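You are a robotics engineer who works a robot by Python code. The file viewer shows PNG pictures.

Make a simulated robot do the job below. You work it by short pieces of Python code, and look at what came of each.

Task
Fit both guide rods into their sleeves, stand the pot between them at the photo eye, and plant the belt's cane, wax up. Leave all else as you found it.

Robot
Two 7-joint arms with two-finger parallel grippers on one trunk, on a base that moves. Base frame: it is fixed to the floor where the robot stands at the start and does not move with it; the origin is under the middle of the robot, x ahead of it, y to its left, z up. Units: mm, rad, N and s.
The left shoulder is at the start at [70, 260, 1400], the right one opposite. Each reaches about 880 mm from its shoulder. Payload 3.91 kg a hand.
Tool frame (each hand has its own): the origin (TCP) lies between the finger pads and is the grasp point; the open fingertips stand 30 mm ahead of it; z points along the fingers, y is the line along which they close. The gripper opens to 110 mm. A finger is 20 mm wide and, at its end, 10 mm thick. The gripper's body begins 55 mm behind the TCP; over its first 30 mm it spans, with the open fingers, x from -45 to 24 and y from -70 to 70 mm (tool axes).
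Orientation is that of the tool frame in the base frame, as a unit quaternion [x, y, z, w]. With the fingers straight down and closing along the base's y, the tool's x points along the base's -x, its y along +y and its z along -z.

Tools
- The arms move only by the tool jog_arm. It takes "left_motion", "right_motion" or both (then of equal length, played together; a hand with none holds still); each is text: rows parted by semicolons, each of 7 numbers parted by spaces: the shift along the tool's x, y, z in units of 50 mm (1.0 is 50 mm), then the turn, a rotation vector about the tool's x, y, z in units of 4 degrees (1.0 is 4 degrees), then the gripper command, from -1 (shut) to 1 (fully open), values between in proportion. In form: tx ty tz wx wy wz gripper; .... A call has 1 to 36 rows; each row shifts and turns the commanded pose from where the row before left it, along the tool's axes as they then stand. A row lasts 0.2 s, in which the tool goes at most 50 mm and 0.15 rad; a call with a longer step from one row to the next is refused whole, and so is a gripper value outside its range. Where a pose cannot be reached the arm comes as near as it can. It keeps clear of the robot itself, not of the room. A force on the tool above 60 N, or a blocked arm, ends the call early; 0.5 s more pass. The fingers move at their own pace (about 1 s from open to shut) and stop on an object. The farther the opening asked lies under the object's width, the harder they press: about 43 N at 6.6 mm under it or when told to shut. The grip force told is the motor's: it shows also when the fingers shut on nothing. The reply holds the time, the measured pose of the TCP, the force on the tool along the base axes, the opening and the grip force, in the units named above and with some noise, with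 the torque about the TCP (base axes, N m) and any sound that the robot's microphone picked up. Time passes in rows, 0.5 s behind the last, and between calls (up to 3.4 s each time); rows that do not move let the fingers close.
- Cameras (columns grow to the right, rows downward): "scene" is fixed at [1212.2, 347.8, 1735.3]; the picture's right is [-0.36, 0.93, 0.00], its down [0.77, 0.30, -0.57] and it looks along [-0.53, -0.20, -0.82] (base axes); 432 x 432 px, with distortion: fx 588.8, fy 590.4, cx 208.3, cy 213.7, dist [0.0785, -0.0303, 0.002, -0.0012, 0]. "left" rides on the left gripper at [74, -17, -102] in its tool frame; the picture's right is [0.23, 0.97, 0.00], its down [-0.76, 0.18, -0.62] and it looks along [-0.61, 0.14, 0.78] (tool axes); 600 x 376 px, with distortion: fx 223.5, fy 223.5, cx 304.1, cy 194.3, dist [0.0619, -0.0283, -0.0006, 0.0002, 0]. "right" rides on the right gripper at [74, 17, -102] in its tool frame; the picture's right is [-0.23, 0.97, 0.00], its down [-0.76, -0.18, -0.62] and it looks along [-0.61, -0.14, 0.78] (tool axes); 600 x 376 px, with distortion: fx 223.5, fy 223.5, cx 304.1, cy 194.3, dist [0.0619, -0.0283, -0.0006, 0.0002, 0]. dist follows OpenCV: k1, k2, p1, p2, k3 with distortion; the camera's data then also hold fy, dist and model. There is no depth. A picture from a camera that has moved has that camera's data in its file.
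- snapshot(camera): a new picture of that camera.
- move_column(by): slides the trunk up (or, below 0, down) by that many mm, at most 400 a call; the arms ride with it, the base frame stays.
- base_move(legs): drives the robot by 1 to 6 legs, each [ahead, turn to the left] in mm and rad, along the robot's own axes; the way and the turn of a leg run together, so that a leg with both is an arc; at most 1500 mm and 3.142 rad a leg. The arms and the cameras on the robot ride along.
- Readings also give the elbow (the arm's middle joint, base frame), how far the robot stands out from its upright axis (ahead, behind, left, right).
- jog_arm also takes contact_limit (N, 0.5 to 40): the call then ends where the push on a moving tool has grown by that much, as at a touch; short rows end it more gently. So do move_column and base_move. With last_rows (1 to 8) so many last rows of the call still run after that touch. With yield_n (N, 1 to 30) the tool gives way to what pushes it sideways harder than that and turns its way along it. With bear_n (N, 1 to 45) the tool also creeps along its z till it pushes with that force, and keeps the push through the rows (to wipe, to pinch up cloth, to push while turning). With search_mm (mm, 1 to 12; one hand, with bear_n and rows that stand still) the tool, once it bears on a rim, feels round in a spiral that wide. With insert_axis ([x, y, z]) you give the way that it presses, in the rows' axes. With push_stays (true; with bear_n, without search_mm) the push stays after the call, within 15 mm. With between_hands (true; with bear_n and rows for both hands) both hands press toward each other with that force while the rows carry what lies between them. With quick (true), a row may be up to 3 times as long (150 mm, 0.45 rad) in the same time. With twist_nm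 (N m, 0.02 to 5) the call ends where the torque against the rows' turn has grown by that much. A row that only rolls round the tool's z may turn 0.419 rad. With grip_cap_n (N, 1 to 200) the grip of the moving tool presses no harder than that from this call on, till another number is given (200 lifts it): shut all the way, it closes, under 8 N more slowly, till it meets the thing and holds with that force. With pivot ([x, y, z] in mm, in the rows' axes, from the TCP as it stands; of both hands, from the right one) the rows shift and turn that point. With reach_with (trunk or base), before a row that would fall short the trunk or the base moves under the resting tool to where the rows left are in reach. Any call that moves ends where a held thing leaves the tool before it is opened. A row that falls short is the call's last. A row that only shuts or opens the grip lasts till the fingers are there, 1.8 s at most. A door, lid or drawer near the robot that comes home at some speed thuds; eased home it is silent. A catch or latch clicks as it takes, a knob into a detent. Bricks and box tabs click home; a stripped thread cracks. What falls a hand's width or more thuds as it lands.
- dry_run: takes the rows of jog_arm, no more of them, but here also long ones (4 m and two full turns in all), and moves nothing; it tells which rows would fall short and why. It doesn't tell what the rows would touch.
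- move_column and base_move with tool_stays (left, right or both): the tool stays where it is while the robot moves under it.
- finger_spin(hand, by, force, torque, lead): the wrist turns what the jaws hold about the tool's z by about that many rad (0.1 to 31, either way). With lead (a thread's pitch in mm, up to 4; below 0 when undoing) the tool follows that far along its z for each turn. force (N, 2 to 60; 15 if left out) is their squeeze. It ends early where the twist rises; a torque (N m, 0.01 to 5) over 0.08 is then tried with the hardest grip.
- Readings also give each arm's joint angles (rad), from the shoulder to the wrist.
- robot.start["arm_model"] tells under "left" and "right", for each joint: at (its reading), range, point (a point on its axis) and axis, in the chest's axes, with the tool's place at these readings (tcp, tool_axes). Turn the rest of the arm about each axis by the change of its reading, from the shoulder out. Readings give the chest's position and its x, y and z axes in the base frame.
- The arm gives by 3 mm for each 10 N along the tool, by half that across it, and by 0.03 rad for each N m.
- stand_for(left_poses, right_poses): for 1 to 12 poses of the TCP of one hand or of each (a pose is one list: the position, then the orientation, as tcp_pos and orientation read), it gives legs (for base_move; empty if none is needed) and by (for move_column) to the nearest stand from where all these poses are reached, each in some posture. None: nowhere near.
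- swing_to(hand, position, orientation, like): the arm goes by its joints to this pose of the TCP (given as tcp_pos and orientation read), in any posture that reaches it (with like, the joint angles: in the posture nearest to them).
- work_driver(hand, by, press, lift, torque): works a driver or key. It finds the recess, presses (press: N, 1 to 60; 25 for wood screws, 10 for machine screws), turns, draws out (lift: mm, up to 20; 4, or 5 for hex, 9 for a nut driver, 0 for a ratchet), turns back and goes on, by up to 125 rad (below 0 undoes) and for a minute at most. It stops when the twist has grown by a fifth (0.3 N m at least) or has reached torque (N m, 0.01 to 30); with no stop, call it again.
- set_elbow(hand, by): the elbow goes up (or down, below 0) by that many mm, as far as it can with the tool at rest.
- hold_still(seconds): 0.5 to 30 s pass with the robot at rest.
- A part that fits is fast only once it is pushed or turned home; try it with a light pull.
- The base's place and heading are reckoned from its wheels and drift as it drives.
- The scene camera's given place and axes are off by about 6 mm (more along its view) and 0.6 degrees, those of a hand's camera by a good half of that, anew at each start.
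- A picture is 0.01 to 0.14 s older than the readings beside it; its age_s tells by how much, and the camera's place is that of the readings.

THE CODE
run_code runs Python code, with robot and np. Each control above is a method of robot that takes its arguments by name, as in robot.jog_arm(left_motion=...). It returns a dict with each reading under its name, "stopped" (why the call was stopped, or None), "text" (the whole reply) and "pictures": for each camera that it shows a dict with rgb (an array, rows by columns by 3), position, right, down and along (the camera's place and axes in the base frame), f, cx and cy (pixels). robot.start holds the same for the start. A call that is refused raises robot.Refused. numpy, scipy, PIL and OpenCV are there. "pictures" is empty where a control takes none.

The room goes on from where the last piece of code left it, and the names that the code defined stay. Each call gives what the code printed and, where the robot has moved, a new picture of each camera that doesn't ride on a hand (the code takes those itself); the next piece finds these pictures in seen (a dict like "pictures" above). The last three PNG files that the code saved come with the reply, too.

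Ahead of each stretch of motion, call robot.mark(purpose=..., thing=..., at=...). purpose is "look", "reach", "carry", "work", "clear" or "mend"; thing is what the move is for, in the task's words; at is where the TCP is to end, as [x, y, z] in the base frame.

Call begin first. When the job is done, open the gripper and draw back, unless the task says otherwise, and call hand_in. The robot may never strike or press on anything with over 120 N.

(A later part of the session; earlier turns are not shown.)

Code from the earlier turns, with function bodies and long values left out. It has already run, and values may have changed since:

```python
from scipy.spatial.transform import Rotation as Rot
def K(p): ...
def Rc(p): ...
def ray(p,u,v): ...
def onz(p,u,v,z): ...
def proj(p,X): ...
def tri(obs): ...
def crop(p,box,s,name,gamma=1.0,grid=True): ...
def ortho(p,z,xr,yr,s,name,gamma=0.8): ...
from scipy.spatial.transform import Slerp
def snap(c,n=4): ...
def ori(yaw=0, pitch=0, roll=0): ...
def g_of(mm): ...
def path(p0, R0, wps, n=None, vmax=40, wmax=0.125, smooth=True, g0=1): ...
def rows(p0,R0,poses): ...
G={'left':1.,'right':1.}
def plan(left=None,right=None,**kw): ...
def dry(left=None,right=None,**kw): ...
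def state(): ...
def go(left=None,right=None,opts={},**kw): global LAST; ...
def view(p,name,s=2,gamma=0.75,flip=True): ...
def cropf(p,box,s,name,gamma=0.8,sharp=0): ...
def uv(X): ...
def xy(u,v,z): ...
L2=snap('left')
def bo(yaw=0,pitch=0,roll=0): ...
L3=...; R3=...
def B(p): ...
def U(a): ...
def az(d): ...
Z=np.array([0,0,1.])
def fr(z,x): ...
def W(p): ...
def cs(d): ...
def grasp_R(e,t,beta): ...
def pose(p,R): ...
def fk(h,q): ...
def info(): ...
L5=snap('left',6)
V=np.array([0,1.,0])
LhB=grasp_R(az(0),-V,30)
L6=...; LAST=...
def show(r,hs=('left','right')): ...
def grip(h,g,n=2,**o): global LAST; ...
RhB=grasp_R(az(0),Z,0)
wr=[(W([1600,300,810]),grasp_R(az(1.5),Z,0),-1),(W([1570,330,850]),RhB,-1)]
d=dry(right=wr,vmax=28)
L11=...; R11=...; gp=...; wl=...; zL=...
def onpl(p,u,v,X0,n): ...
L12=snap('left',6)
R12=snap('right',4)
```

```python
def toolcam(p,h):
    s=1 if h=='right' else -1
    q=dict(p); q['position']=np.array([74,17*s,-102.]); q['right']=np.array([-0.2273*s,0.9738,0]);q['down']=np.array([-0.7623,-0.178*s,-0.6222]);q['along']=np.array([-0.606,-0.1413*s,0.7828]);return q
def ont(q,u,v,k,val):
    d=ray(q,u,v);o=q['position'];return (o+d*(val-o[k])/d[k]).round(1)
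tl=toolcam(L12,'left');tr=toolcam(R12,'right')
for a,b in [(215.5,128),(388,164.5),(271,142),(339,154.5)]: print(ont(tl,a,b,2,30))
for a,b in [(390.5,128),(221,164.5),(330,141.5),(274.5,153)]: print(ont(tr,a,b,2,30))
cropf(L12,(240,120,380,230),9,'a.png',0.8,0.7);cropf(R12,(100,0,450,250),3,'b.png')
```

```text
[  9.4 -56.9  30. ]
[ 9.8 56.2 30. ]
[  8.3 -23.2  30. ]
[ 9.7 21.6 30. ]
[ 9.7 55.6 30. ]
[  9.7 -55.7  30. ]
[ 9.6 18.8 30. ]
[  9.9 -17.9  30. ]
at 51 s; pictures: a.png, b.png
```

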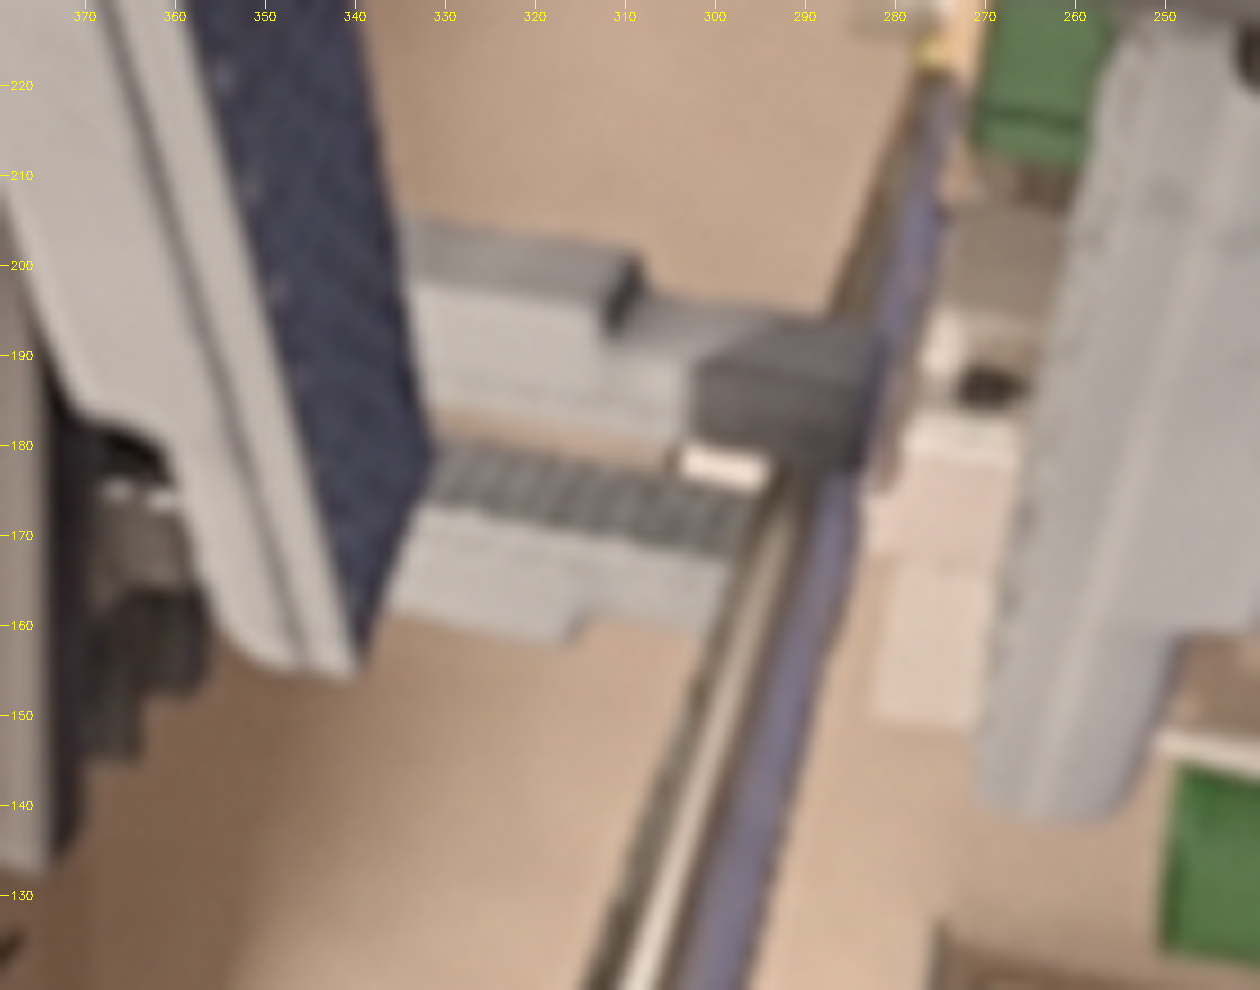

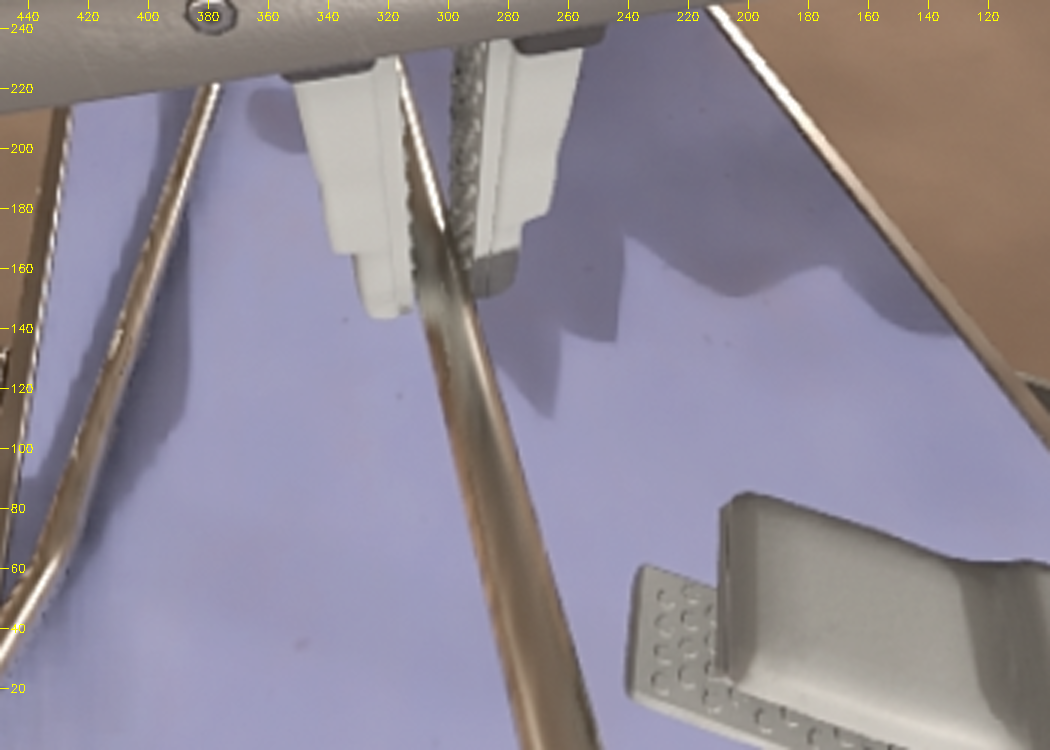

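```python
gp=np.array([1512,329,822.3])
go(left=[(W(gp-10*zL),LhB,g_of(40))],vmax=14)
L13=snap('left',4)
cropf(L13,(180,0,440,250),4,'a.png')
if abs(LAST['left_tcp_pos'][2]-822.3)<1.6 and not LAST['stopped']:
    grip('left',-1);info()
    L14=snap('left',4);R14=snap('right',4);cropf(R14,(100,0,450,250),3,'b.png');cropf(L14,(180,0,440,250),4,'c.png')
```

```text
t 52.7 stopped: None {}
  left [1508.2  319.7  822.1] x [-0.868  0.497 -0.003] z [0.497 0.868 0.001] F [0.7 0.4 0.9] T [-0.016  0.016  0.02 ] gap 39.9 0.1 elb [1201.6  -26.8  936.8] q [0.239, -0.009, -1.107, 1.121, 0.583, 0.164, -1.211]
t 53.7 stopped: None {'left_mean force': [-0.43, -0.14, 1.93], 'right_mean force': [0.4, 0.13, -4.97]}
  left [1508.4  319.2  824.1] x [-0.868  0.497 -0.007] z [ 0.497  0.868 -0.002] F [-1.7 -0.6  3.6] T [ 0.035 -0.336 -0.02 ] gap 11.5 43.5 elb [1202.3  -26.8  936.4] q [0.239, -0.005, -1.107, 1.133, 0.581, 0.155, -1.211]
base [1427.9 -202.     0. ] 89.1 chest z 1299.8
left [1508.4  319.2  824.1] x [-0.868  0.497 -0.007] z [ 0.497  0.868 -0.002] F [-1.7 -0.6  3.6] T [ 0.035 -0.336 -0.02 ] gap 11.5 43.5
right [1569.8  330.5  849.2] x [-1.     0.003  0.005] z [-0.005 -0.007 -1.   ] F [-0.7 -0.3 -7.5] T [-0.02  -0.069 -0.02 ] gap 10.9 42.5
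at 54 s; pictures: scene, a.png, b.png, c.png
```

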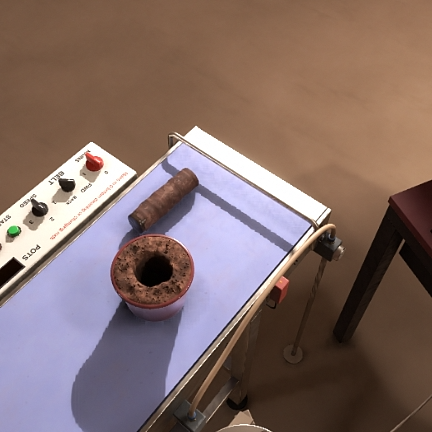

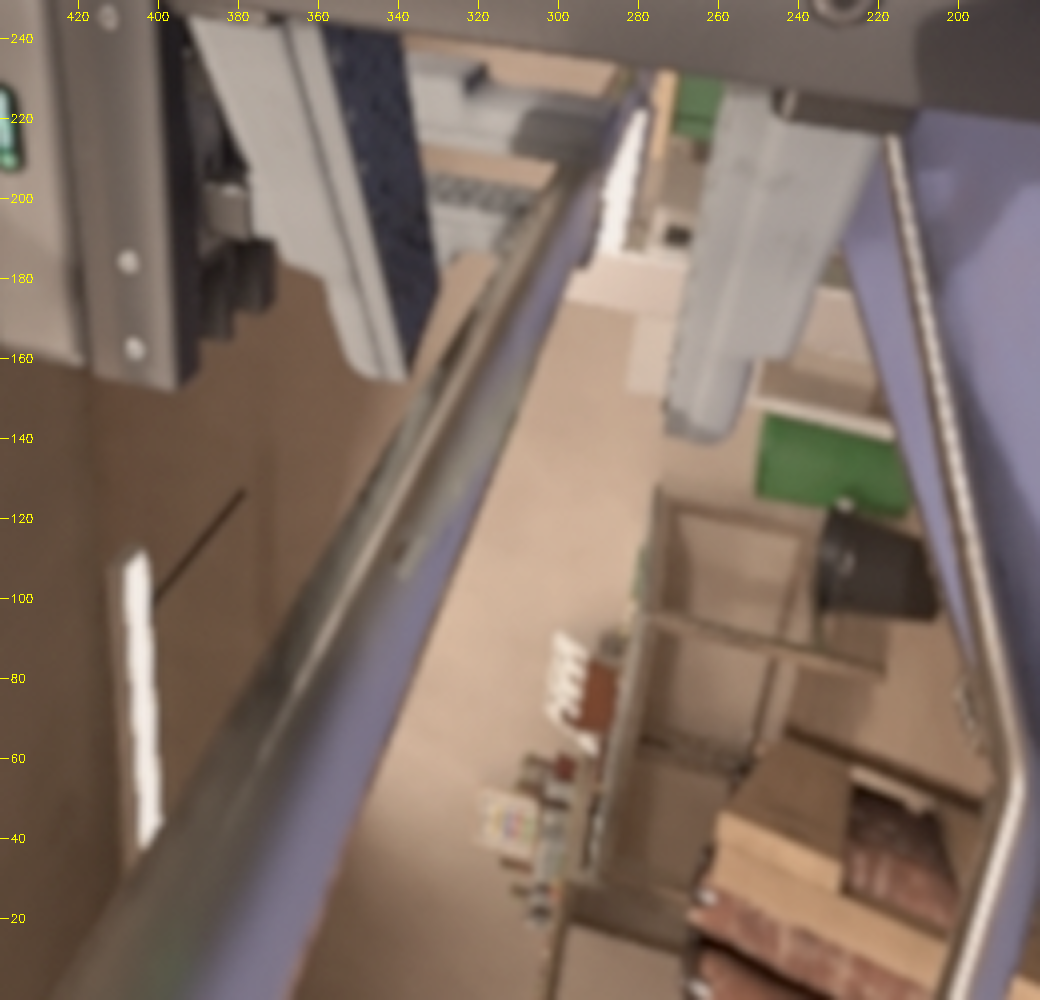

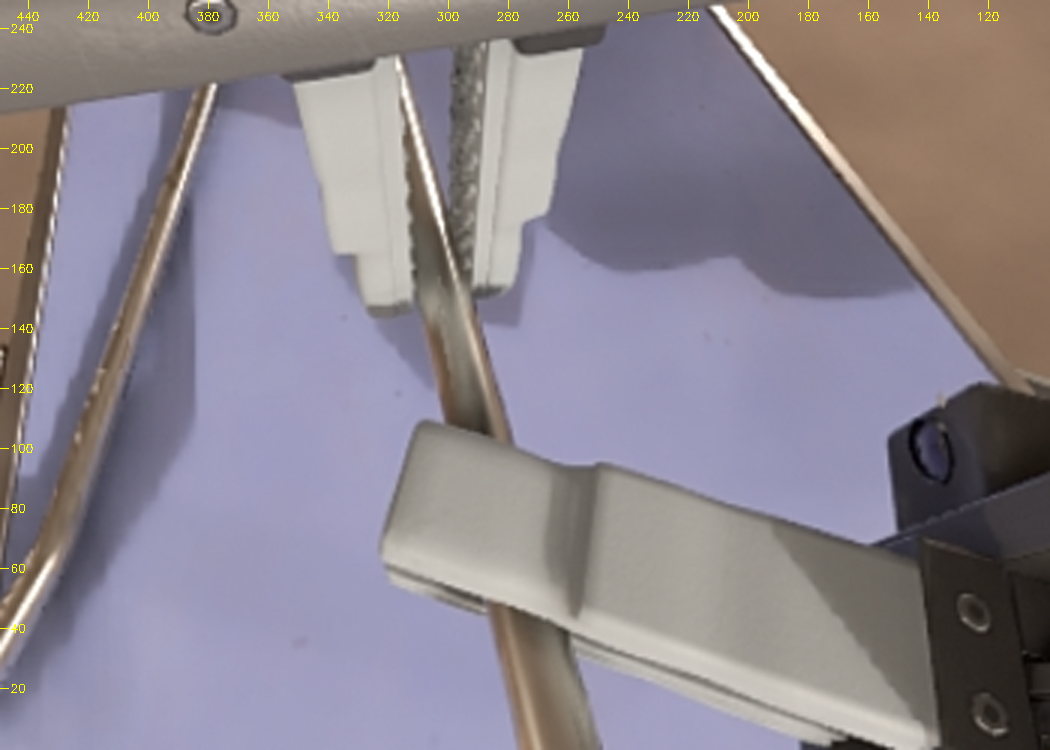

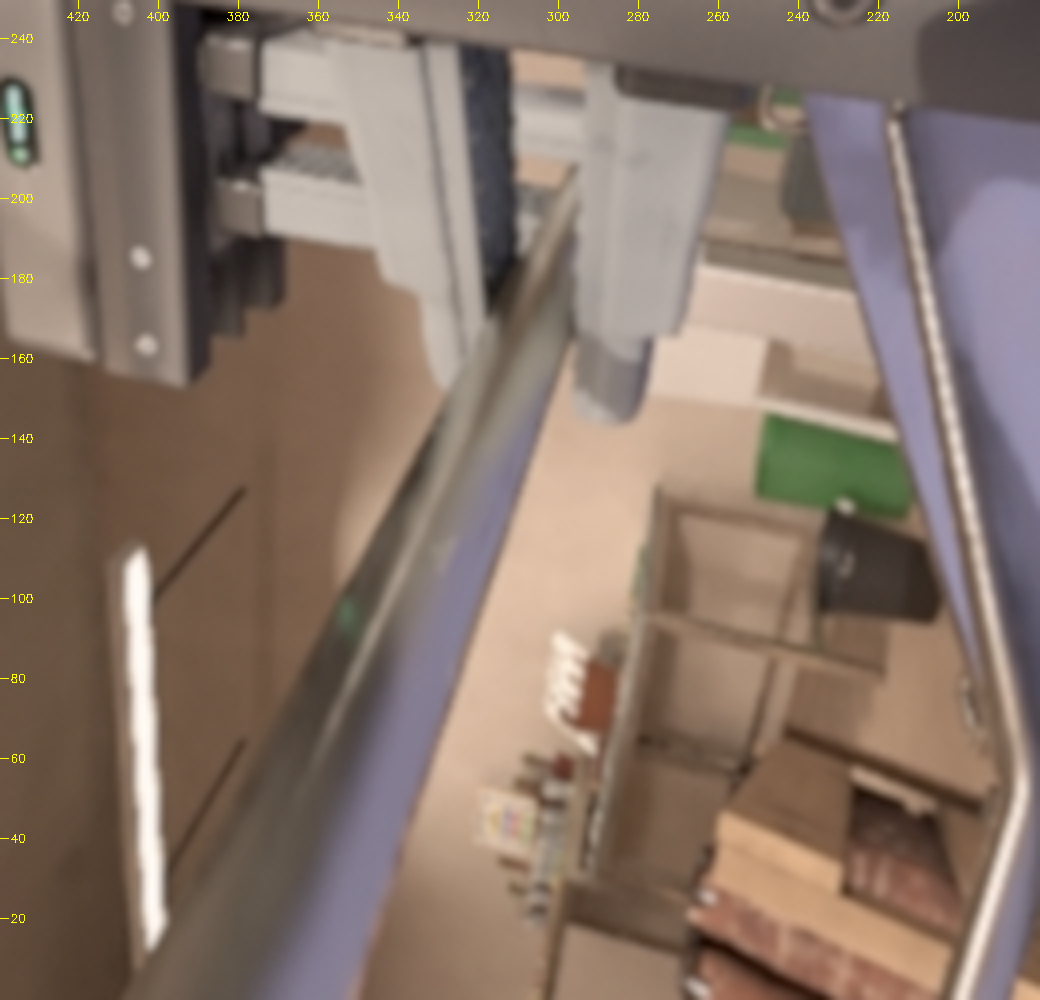

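```python
print(onpl(L13,282,221,[1778,0,0],[1,0,0]),onpl(L13,288,187,[1778,0,0],[1,0,0]))
robot.mark(purpose='clear',thing='long guide rod',at=W([1730,360,905]).round().tolist())
grip('right',g_of(40),1)
RgA=grasp_R(az(-14.3),Z,0)
wr=[(W([1590,330,885]),RhB,g_of(40)),(W([1740,380,900]),RgA,g_of(40))]
d=dry(right=wr,vmax=30)
if 'every row' in d['text']:
    go(right=wr,vmax=30);info()
    R15=snap('right',6);L15=snap('left',4);cropf(R15,(0,0,600,376),2.4,'a.png');ST15=state()
```

```text
[1778.   369.5  830.4] [1778.   435.5  831.7]
t 54.5 stopped: None {'left_mean force': [-0.03, -0.05, 1.88], 'right_mean force': [-0.14, -0.23, -3.12]}
  right [1569.9  330.1  851.3] x [-1.     0.001  0.007] z [-0.007 -0.005 -1.   ] F [-0.3 -0.5  0.9] T [0. 0. 0.] gap 40.2 0.1 elb [1662.7   48.   970.3] q [0.428, -0.051, -0.405, 1.485, 0.375, -1.925, 1.597]
every row is in reach
t 55.6 stopped: None {'right hand out of reach, approached as far as the arm can': 'row 3 (row 3: joint 6 at its end (1 is at the shoulder); short by 5.0 mm and 0.0 rad)'}
  right [1601.9  335.4  883.9] x [-1.     0.023 -0.002] z [ 0.002  0.    -1.   ] F [ 0.2 -0.3  0.3] T [ 0.019 -0.025  0.01 ] gap 40.2 0.1 elb [1661.9   46.6  967.2] q [0.426, -0.068, -0.215, 1.581, 0.061, -2.012, 1.744]
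base [1427.9 -202.     0. ] 89.1 chest z 1299.3
left [1508.9  319.6  820.5] x [-0.868  0.497  0.001] z [ 0.497  0.867 -0.011] F [ 0.1  0.  -0.1] T [-0.05   0.057 -0.03 ] gap 11.4 43.2
right [1601.9  335.4  883.9] x [-1.     0.023 -0.002] z [ 0.002  0.    -1.   ] F [ 0.2 -0.3  0.3] T [ 0.019 -0.025  0.01 ] gap 40.2 0.1
at 56 s; pictures: scene, a.png
```

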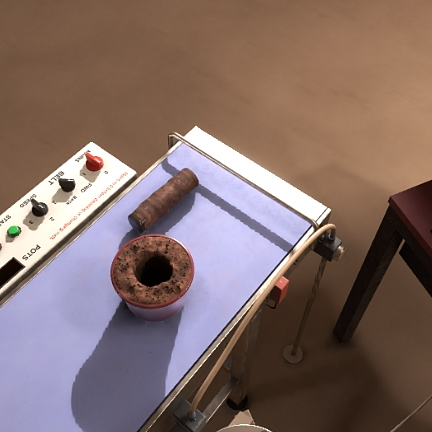

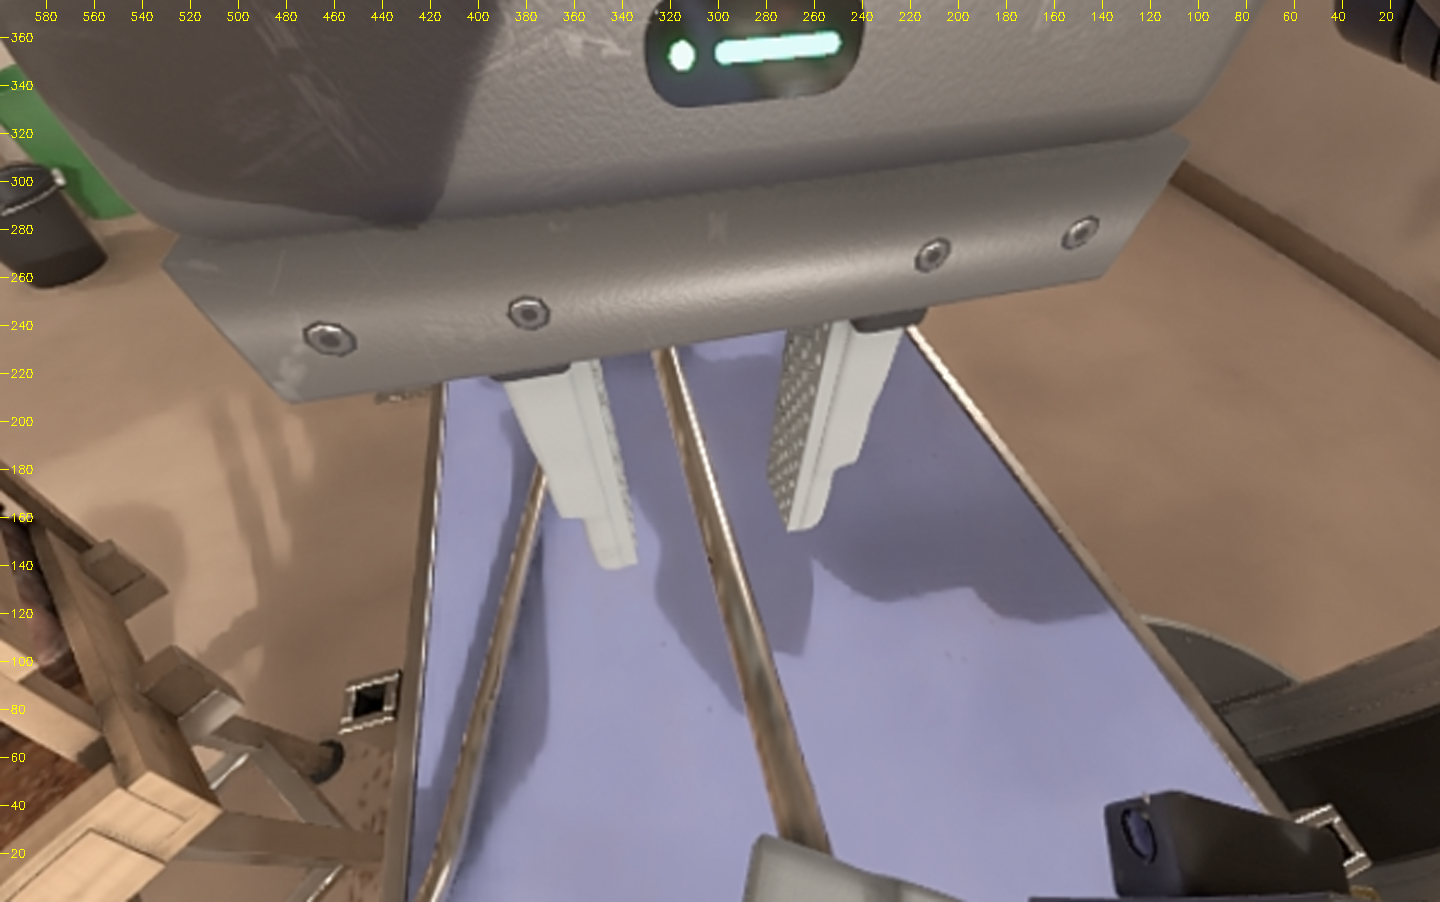

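```python
def still(s=0.5):
    global LAST
    LAST=robot.hold_still(seconds=s);show(LAST);return LAST
still(1)
L15=snap('left',4);cropf(L15,(0,0,600,376),2,'a.png');
```

```text
t 56.6 stopped: None {'left_mean force': [0.0, -0.08, 0.08], 'right_mean force': [-0.08, -0.02, -0.01]}
  left [1509.   319.7  820.5] x [-0.868  0.497  0.001] z [ 0.497  0.867 -0.011] F [ 0.5 -0.2  0.7] T [-0.044  0.07  -0.03 ] gap 11.4 42.6 elb [1197.6  -27.8  939.5] q [0.239, -0.003, -1.108, 1.134, 0.579, 0.145, -1.218]
  right [1601.8  335.6  883.9] x [-1.     0.023 -0.002] z [ 0.002  0.    -1.   ] F [-0.6  0.1  0.3] T [-0.006 -0.013 -0.03 ] gap 40.2 0.0 elb [1661.9   46.6  967.2] q [0.428, -0.066, -0.216, 1.581, 0.065, -2.012, 1.744]
at 57 s; pictures: scene, a.png
```

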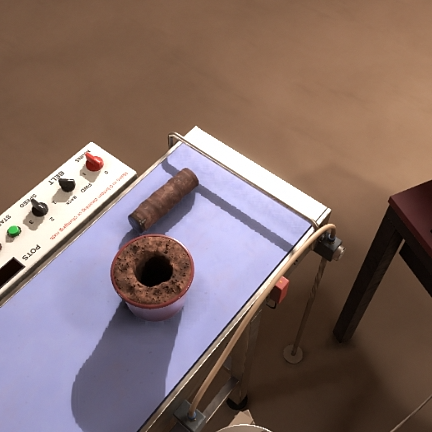

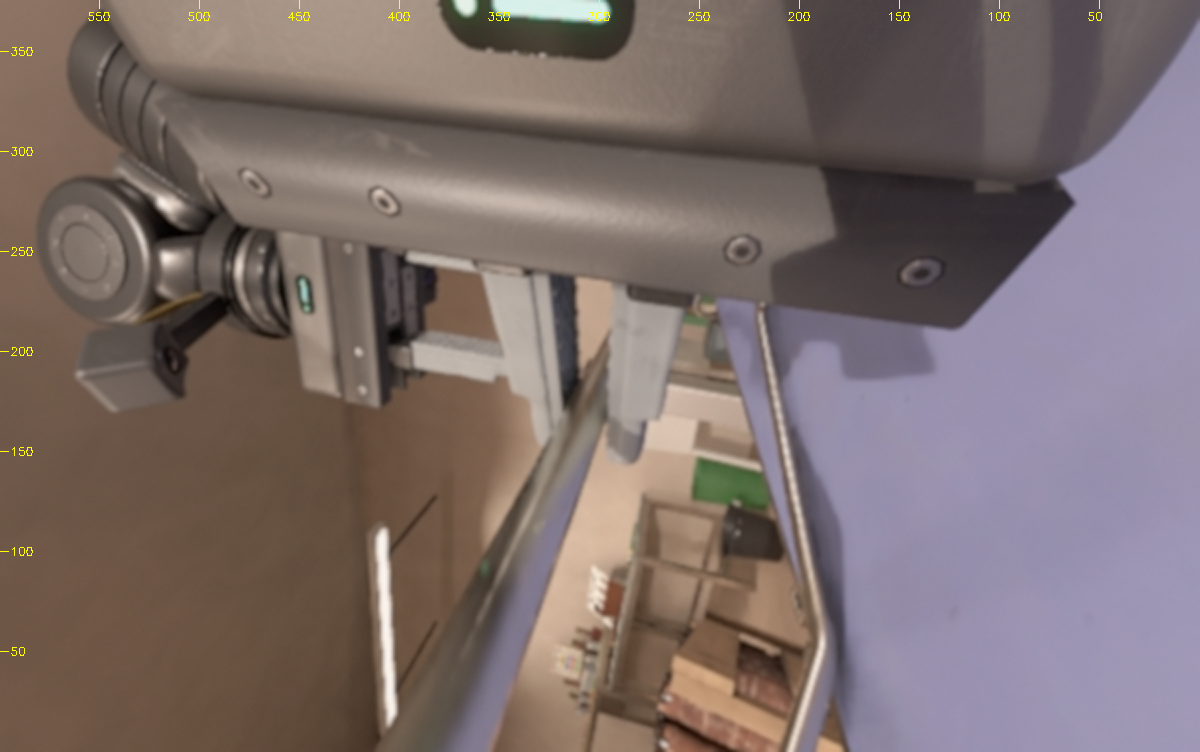

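```python
print('A tail',tri([(B(R3),435.5,42.5),(B(L2),52,39.5)]))
pb=proj(B(L5),[1278,62,697])[0];print(pb)
cropf(L5,(30,20,200,170),7,'a.png',0.8,1);cropf(L3,(150,170,220,235),10,'b.png',0.8,1)
print('B tail',tri([(B(L5),*pb),(B(L3),189,200)]))
print('A bend',tri([(B(R3),381,133),(B(R11),428,68),(B(L11),147,42)]))
print(proj(B(R3),[1264,108.6,771]),proj(B(L3),[1264,108.6,771]))
cropf(L6,(0,0,600,376),2,'c.png');
```

```text
A tail (array([1420.3,  492.3,  776.1]), [0.0, 0.0])
[101.22174948  38.14962041]
B tail (array([1267.6,   96. ,  725.8]), [13.8, 13.8])
A bend (array([1563.3,  451.5,  703.5]), [1.6, 1.2, 0.6])
[[ 62.97079843 -29.69080587]] [[179.82067265 218.84622657]]
at 57 s; pictures: a.png, b.png, c.png
```

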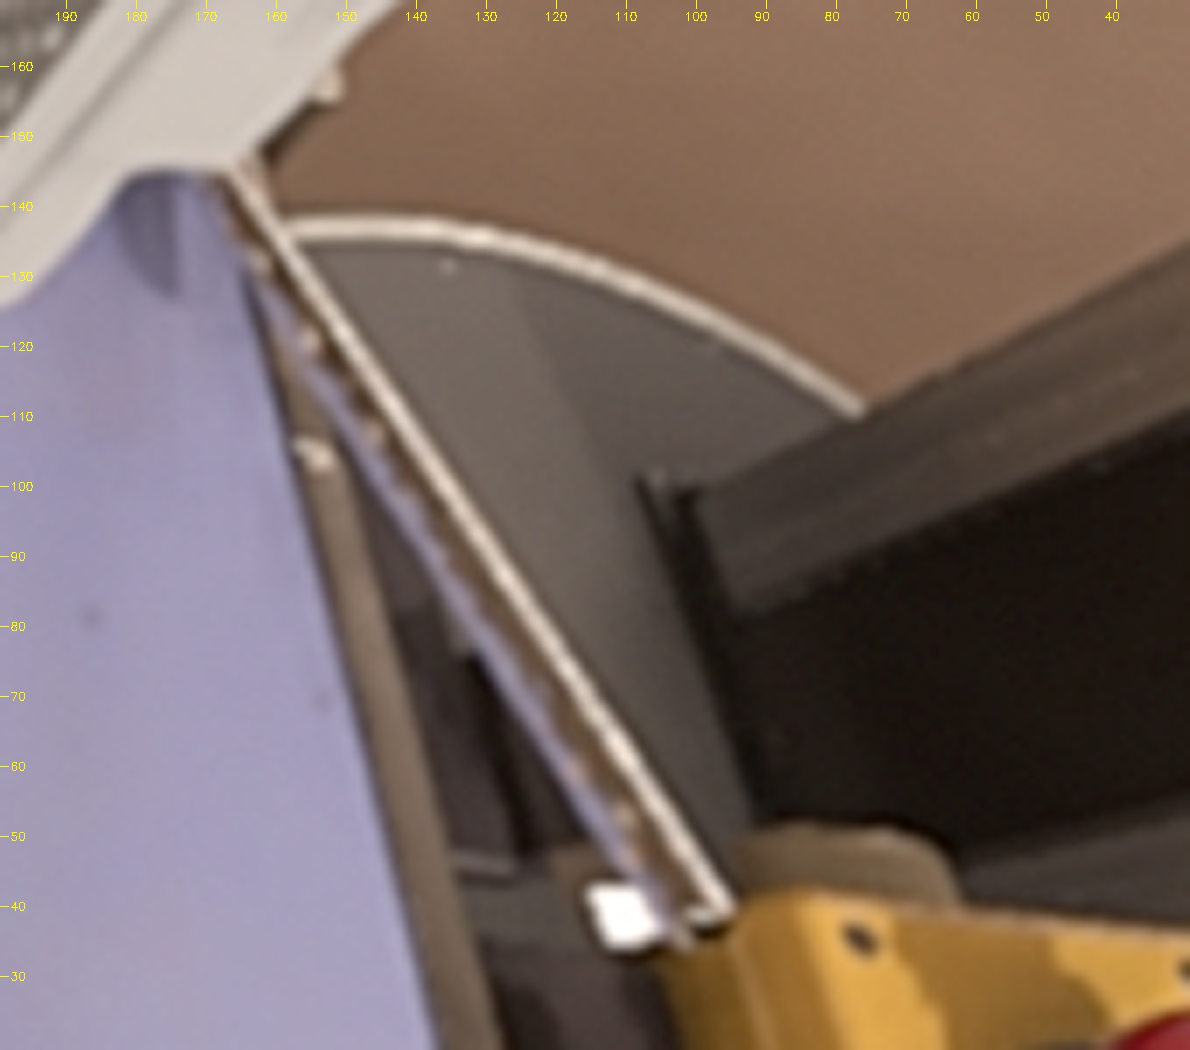

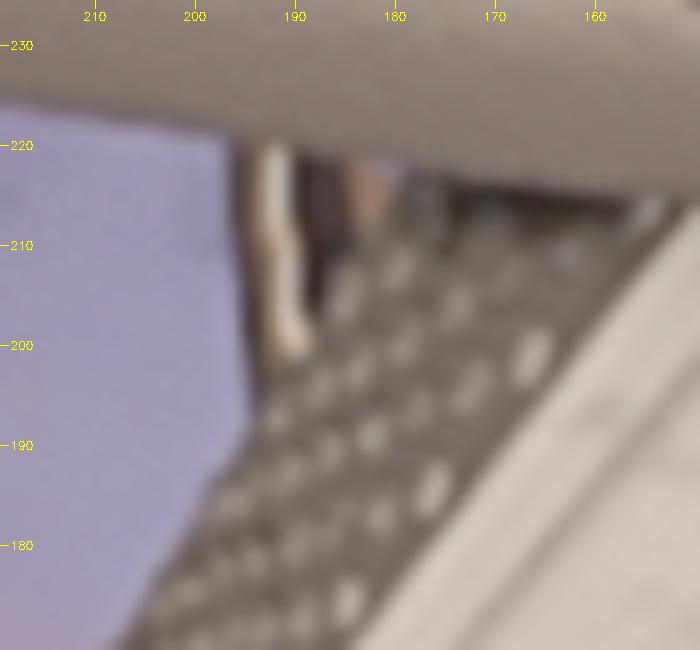

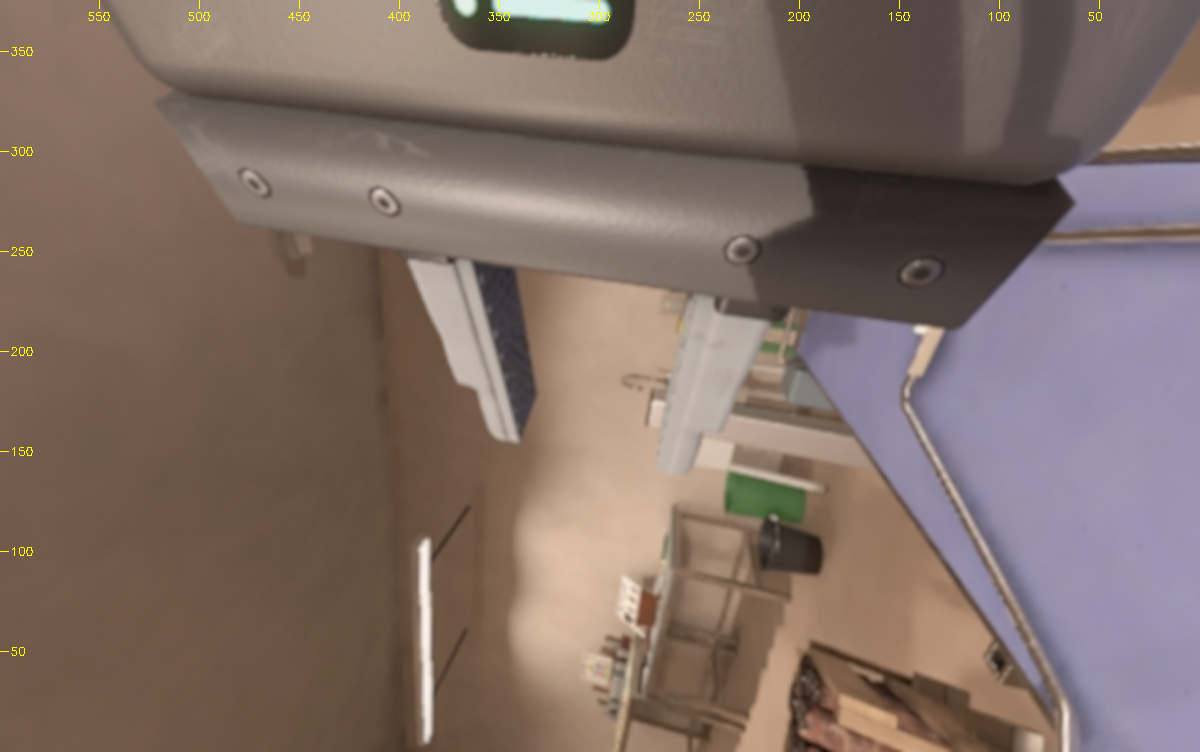

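```python
def rodpose(gpt,psi,rho,sgn,beta=30,d=10):
    # gpt: rod point between the pads; rho: 0 lying .. 90 peg down ; sgn=+1 for the long rod
    e=az(psi);l=az(psi+90);c,s=cs(rho);t=-sgn*l*c+Z*s
    R=grasp_R(e,t,beta); return W(gpt)-R.apply([0,0,d]),R
wl=[(*rodpose([1375,330,820],2,20,1),-1),(*rodpose([1300,355,855],17.6,90,1),-1)]
wr=[(W([1725,375,876]),grasp_R(az(-8),Z,0),g_of(40)),(W([1742,405,800]),RgA,g_of(40))]
def plan2(wl,wr,ns):
    st=state();a={}
    for h,w in (('left',wl),('right',wr)):
        if not w: continue
        Ps=[st[h][0]]+[np.array(x[0]) for x in w];Rs=[st[h][1]]+[x[1] for x in w];Gs=[G[h]]+[x[2] for x in w]
        s=np.concatenate([[0],np.cumsum(ns)]).astype(float);n=int(round(s[-1]))+2
        ww=np.ones(n);ww[0]=ww[-1]=1/3;ww[1]=ww[-2]=2/3;ss=np.clip(np.cumsum(ww)/ww.sum()*s[-1],0,s[-1]);sl=Slerp(s,Rot.concatenate(Rs))
        a[h+'_motion']=rows(*st[h],[(np.array([np.interp(t,s,[p[k] for p in Ps]) for k in range(3)]),sl(t),float(np.interp(t,s,Gs))) for t in ss])
    return a
def go2(wl,wr,ns,check=True,**o):
    global LAST
    a=plan2(wl,wr,ns)
    if check:
        d=robot.dry_run(**a)['text']
        if 'every row' not in d: print(d); return None
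    LAST=robot.jog_arm(**a,**o)
    if wl:G['left']=wl[-1][2]
    if wr:G['right']=wr[-1][2]
    show(LAST,[k[:-7] for k in a]);return LAST
robot.mark(purpose='reach',thing='short guide rod',at=W([1742,405,727]).round().tolist())
if go2(wl,wr,[5,10]):
    R16=snap('right',6);L16=snap('left',6);ST16=state();cropf(R16,(0,0,600,376),2,'a.png');cropf(L16,(0,0,600,376),2,'b.png');ortho(B(R16),702,(1640,1920),(250,520),3,'c.png')
```

```text
t 60.6 stopped: None {}
  left [1293.4  353.6  865.6] x [-0.826 -0.255 -0.502] z [ 0.477  0.157 -0.865] F [ 0.7 -0.8 -3.4] T [-0.028  0.054 -0.01 ] gap 11.4 42.9 elb [1027.6  124.4 1055.9] q [0.735, 0.445, -0.737, 1.431, -1.309, -0.463, 0.773]
  right [1743.4  404.4  798.5] x [-0.97   0.244 -0.002] z [ 0.002  0.    -1.   ] F [-0.3  0.1  0.2] T [-0.022  0.003  0.01 ] gap 40.2 0.2 elb [1709.3   94.1  998.5] q [0.576, 0.042, 0.045, 1.056, 0.126, -1.632, 1.618]
at 61 s; pictures: scene, a.png, b.png, c.png
```

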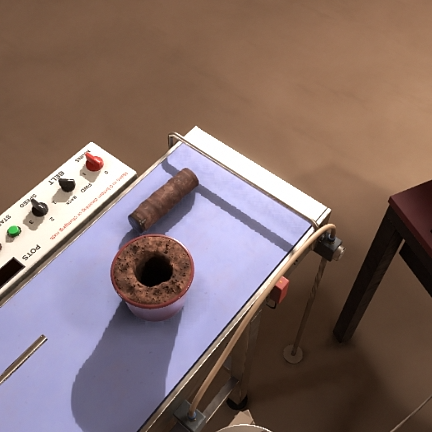

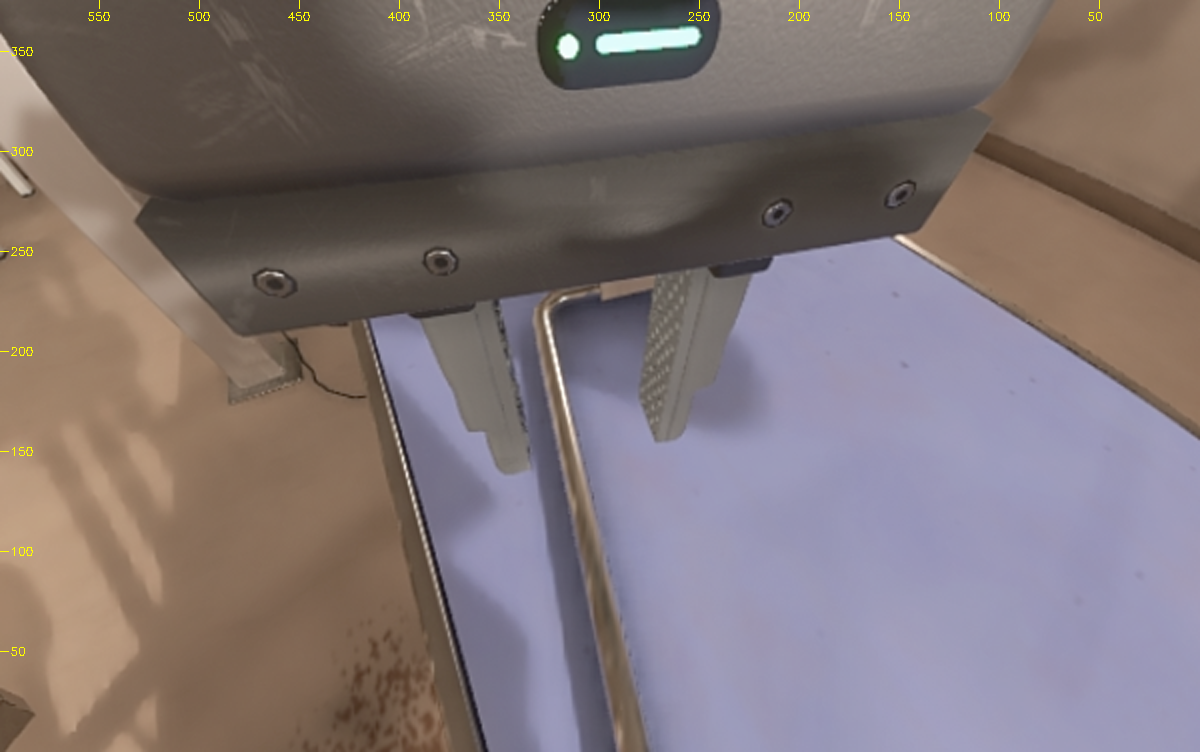

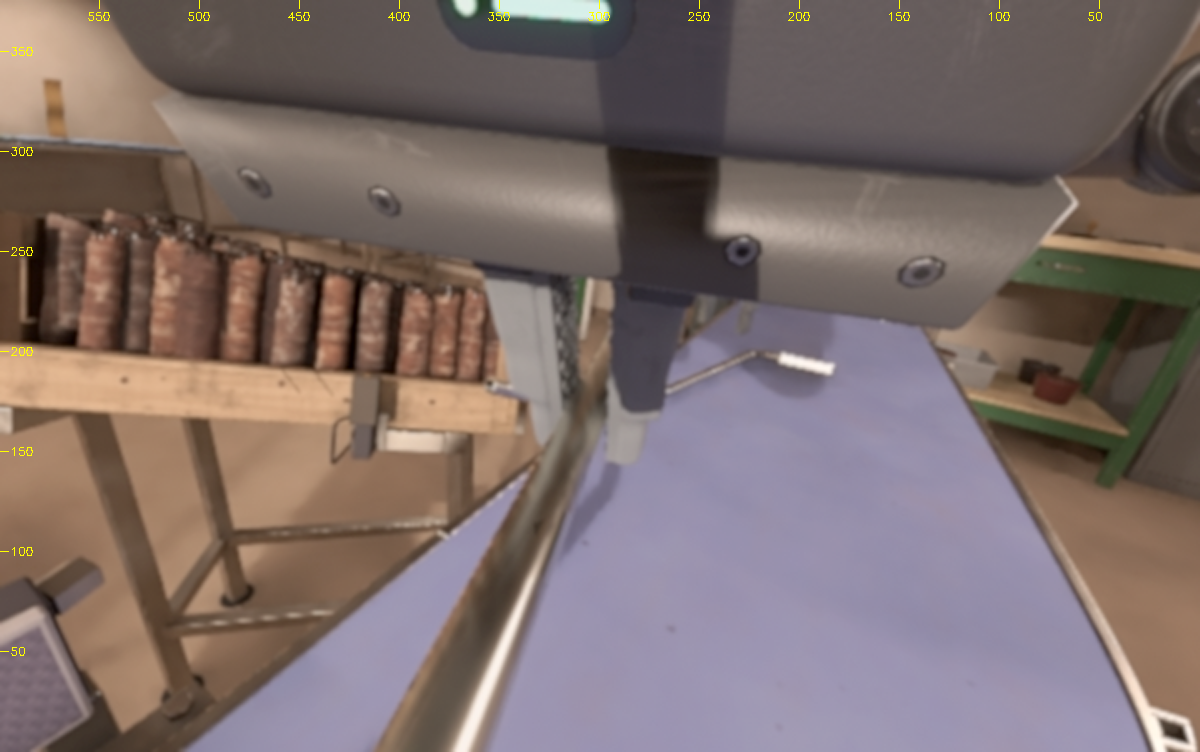

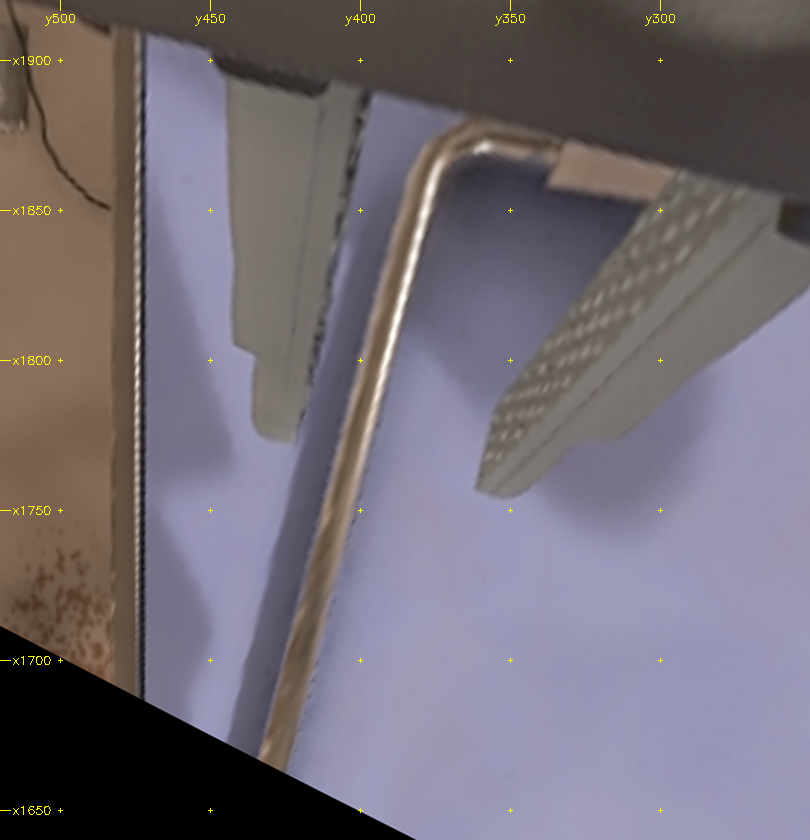

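```python
go(right=[(W([1742,408.5,736]),RgA,g_of(36))],vmax=22)
r=go(right=[(W([1742,408.5,727]),RgA,g_of(36))],vmax=2.5,smooth=False,opts=dict(contact_limit=6))
R17=snap('right',4);cropf(R17,(180,60,440,250),4,'a.png');
```

```text
t 62.0 stopped: None {}
  right [1742.3  408.3  735.4] x [-0.968  0.251  0.004] z [-0.004  0.002 -1.   ] F [ 0.7 -0.4 -0.6] T [-0.035 -0.022  0.01 ] gap 36.3 0.0 elb [1707.6  108.9 1013. ] q [0.63, 0.028, 0.082, 0.756, 0.117, -1.382, 1.613]
t 63.7 stopped: stopped in row 4 (right hand): the force on the tool changed by as much as was asked; the commanded pose now lies on the row's line, as far along as the tool got {'stopped in row 4 (right hand)': "the force on the tool changed by as much as was asked; the commanded pose now lies on the row's line, as far along as the tool got"}
  right [1741.4  408.8  730.6] x [-0.968  0.251 -0.003] z [ 0.002 -0.004 -1.   ] F [0.4 0.  0.9] T [0.019 0.006 0.   ] gap 36.3 0.1 elb [1708.9  114.3 1016.9] q [0.644, 0.028, 0.075, 0.71, 0.12, -1.356, 1.616]
at 64 s; pictures: scene, a.png
```

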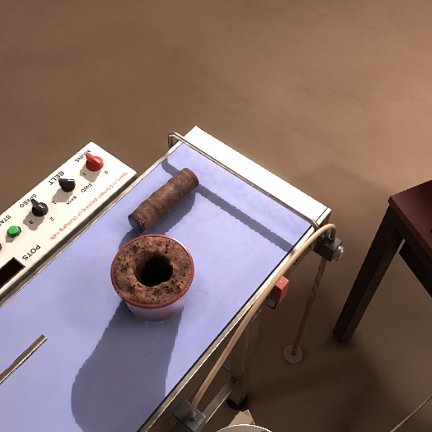

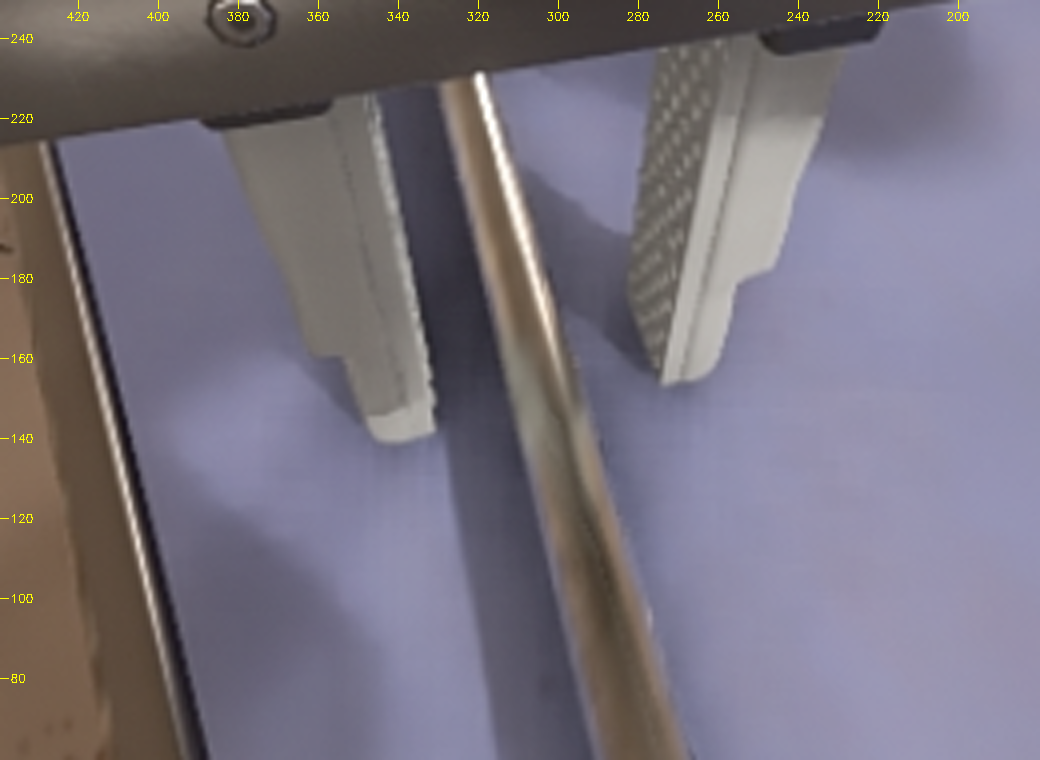

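```python
S16=snap('scene',4)
grip('right',-1)
if LAST['right_finger_gap']>6:
    robot.mark(purpose='carry',thing='short guide rod',at=W([1722,420,800]).round().tolist())
    wr=[(W([1742,408,745]),RgA,-1),(W([1735,405,749]),grasp_R(az(10),Z,0),-1),(W([1722,420,800]),grasp_R(az(45),Z,0),-1)]
    if go2(None,wr,[2,5,7]):
        R18=snap('right',6);cropf(R18,(0,0,600,376),2.4,'a.png');L18=snap('left',4);cropf(L18,(0,0,600,376),2,'b.png')
crop(S16,(0,320,70,400),10,'c.png');
```

```text
t 64.7 stopped: None {'left_mean force': [-0.22, 0.15, -2.83], 'right_mean force': [0.3, -0.28, 1.46]}
  right [1741.4  409.3  730.8] x [-0.968  0.251 -0.002] z [ 0.002 -0.002 -1.   ] F [0.5 0.9 1.1] T [0.038 0.012 0.02 ] gap 11.2 42.7 elb [1708.9  114.3 1016.9] q [0.646, 0.028, 0.073, 0.71, 0.12, -1.356, 1.616]
t 66.2 stopped: stopped in row 7 (right hand): the held thing left the tool; the commanded pose is now the measured one {'stopped in row 7 (right hand)': 'the held thing left the tool; the commanded pose is now the measured one'}
  right [1736.2  404.5  747.2] x [-1.    -0.013 -0.005] z [ 0.005  0.005 -1.   ] F [-0.3 -0.9  0.3] T [ 0.018 -0.057  0.   ] gap 0.1 32.6 elb [1713.   101.  1006.3] q [0.599, 0.04, 0.054, 0.846, 0.016, -1.442, 1.461]
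at 66 s; pictures: scene, a.png, b.png, c.png
```

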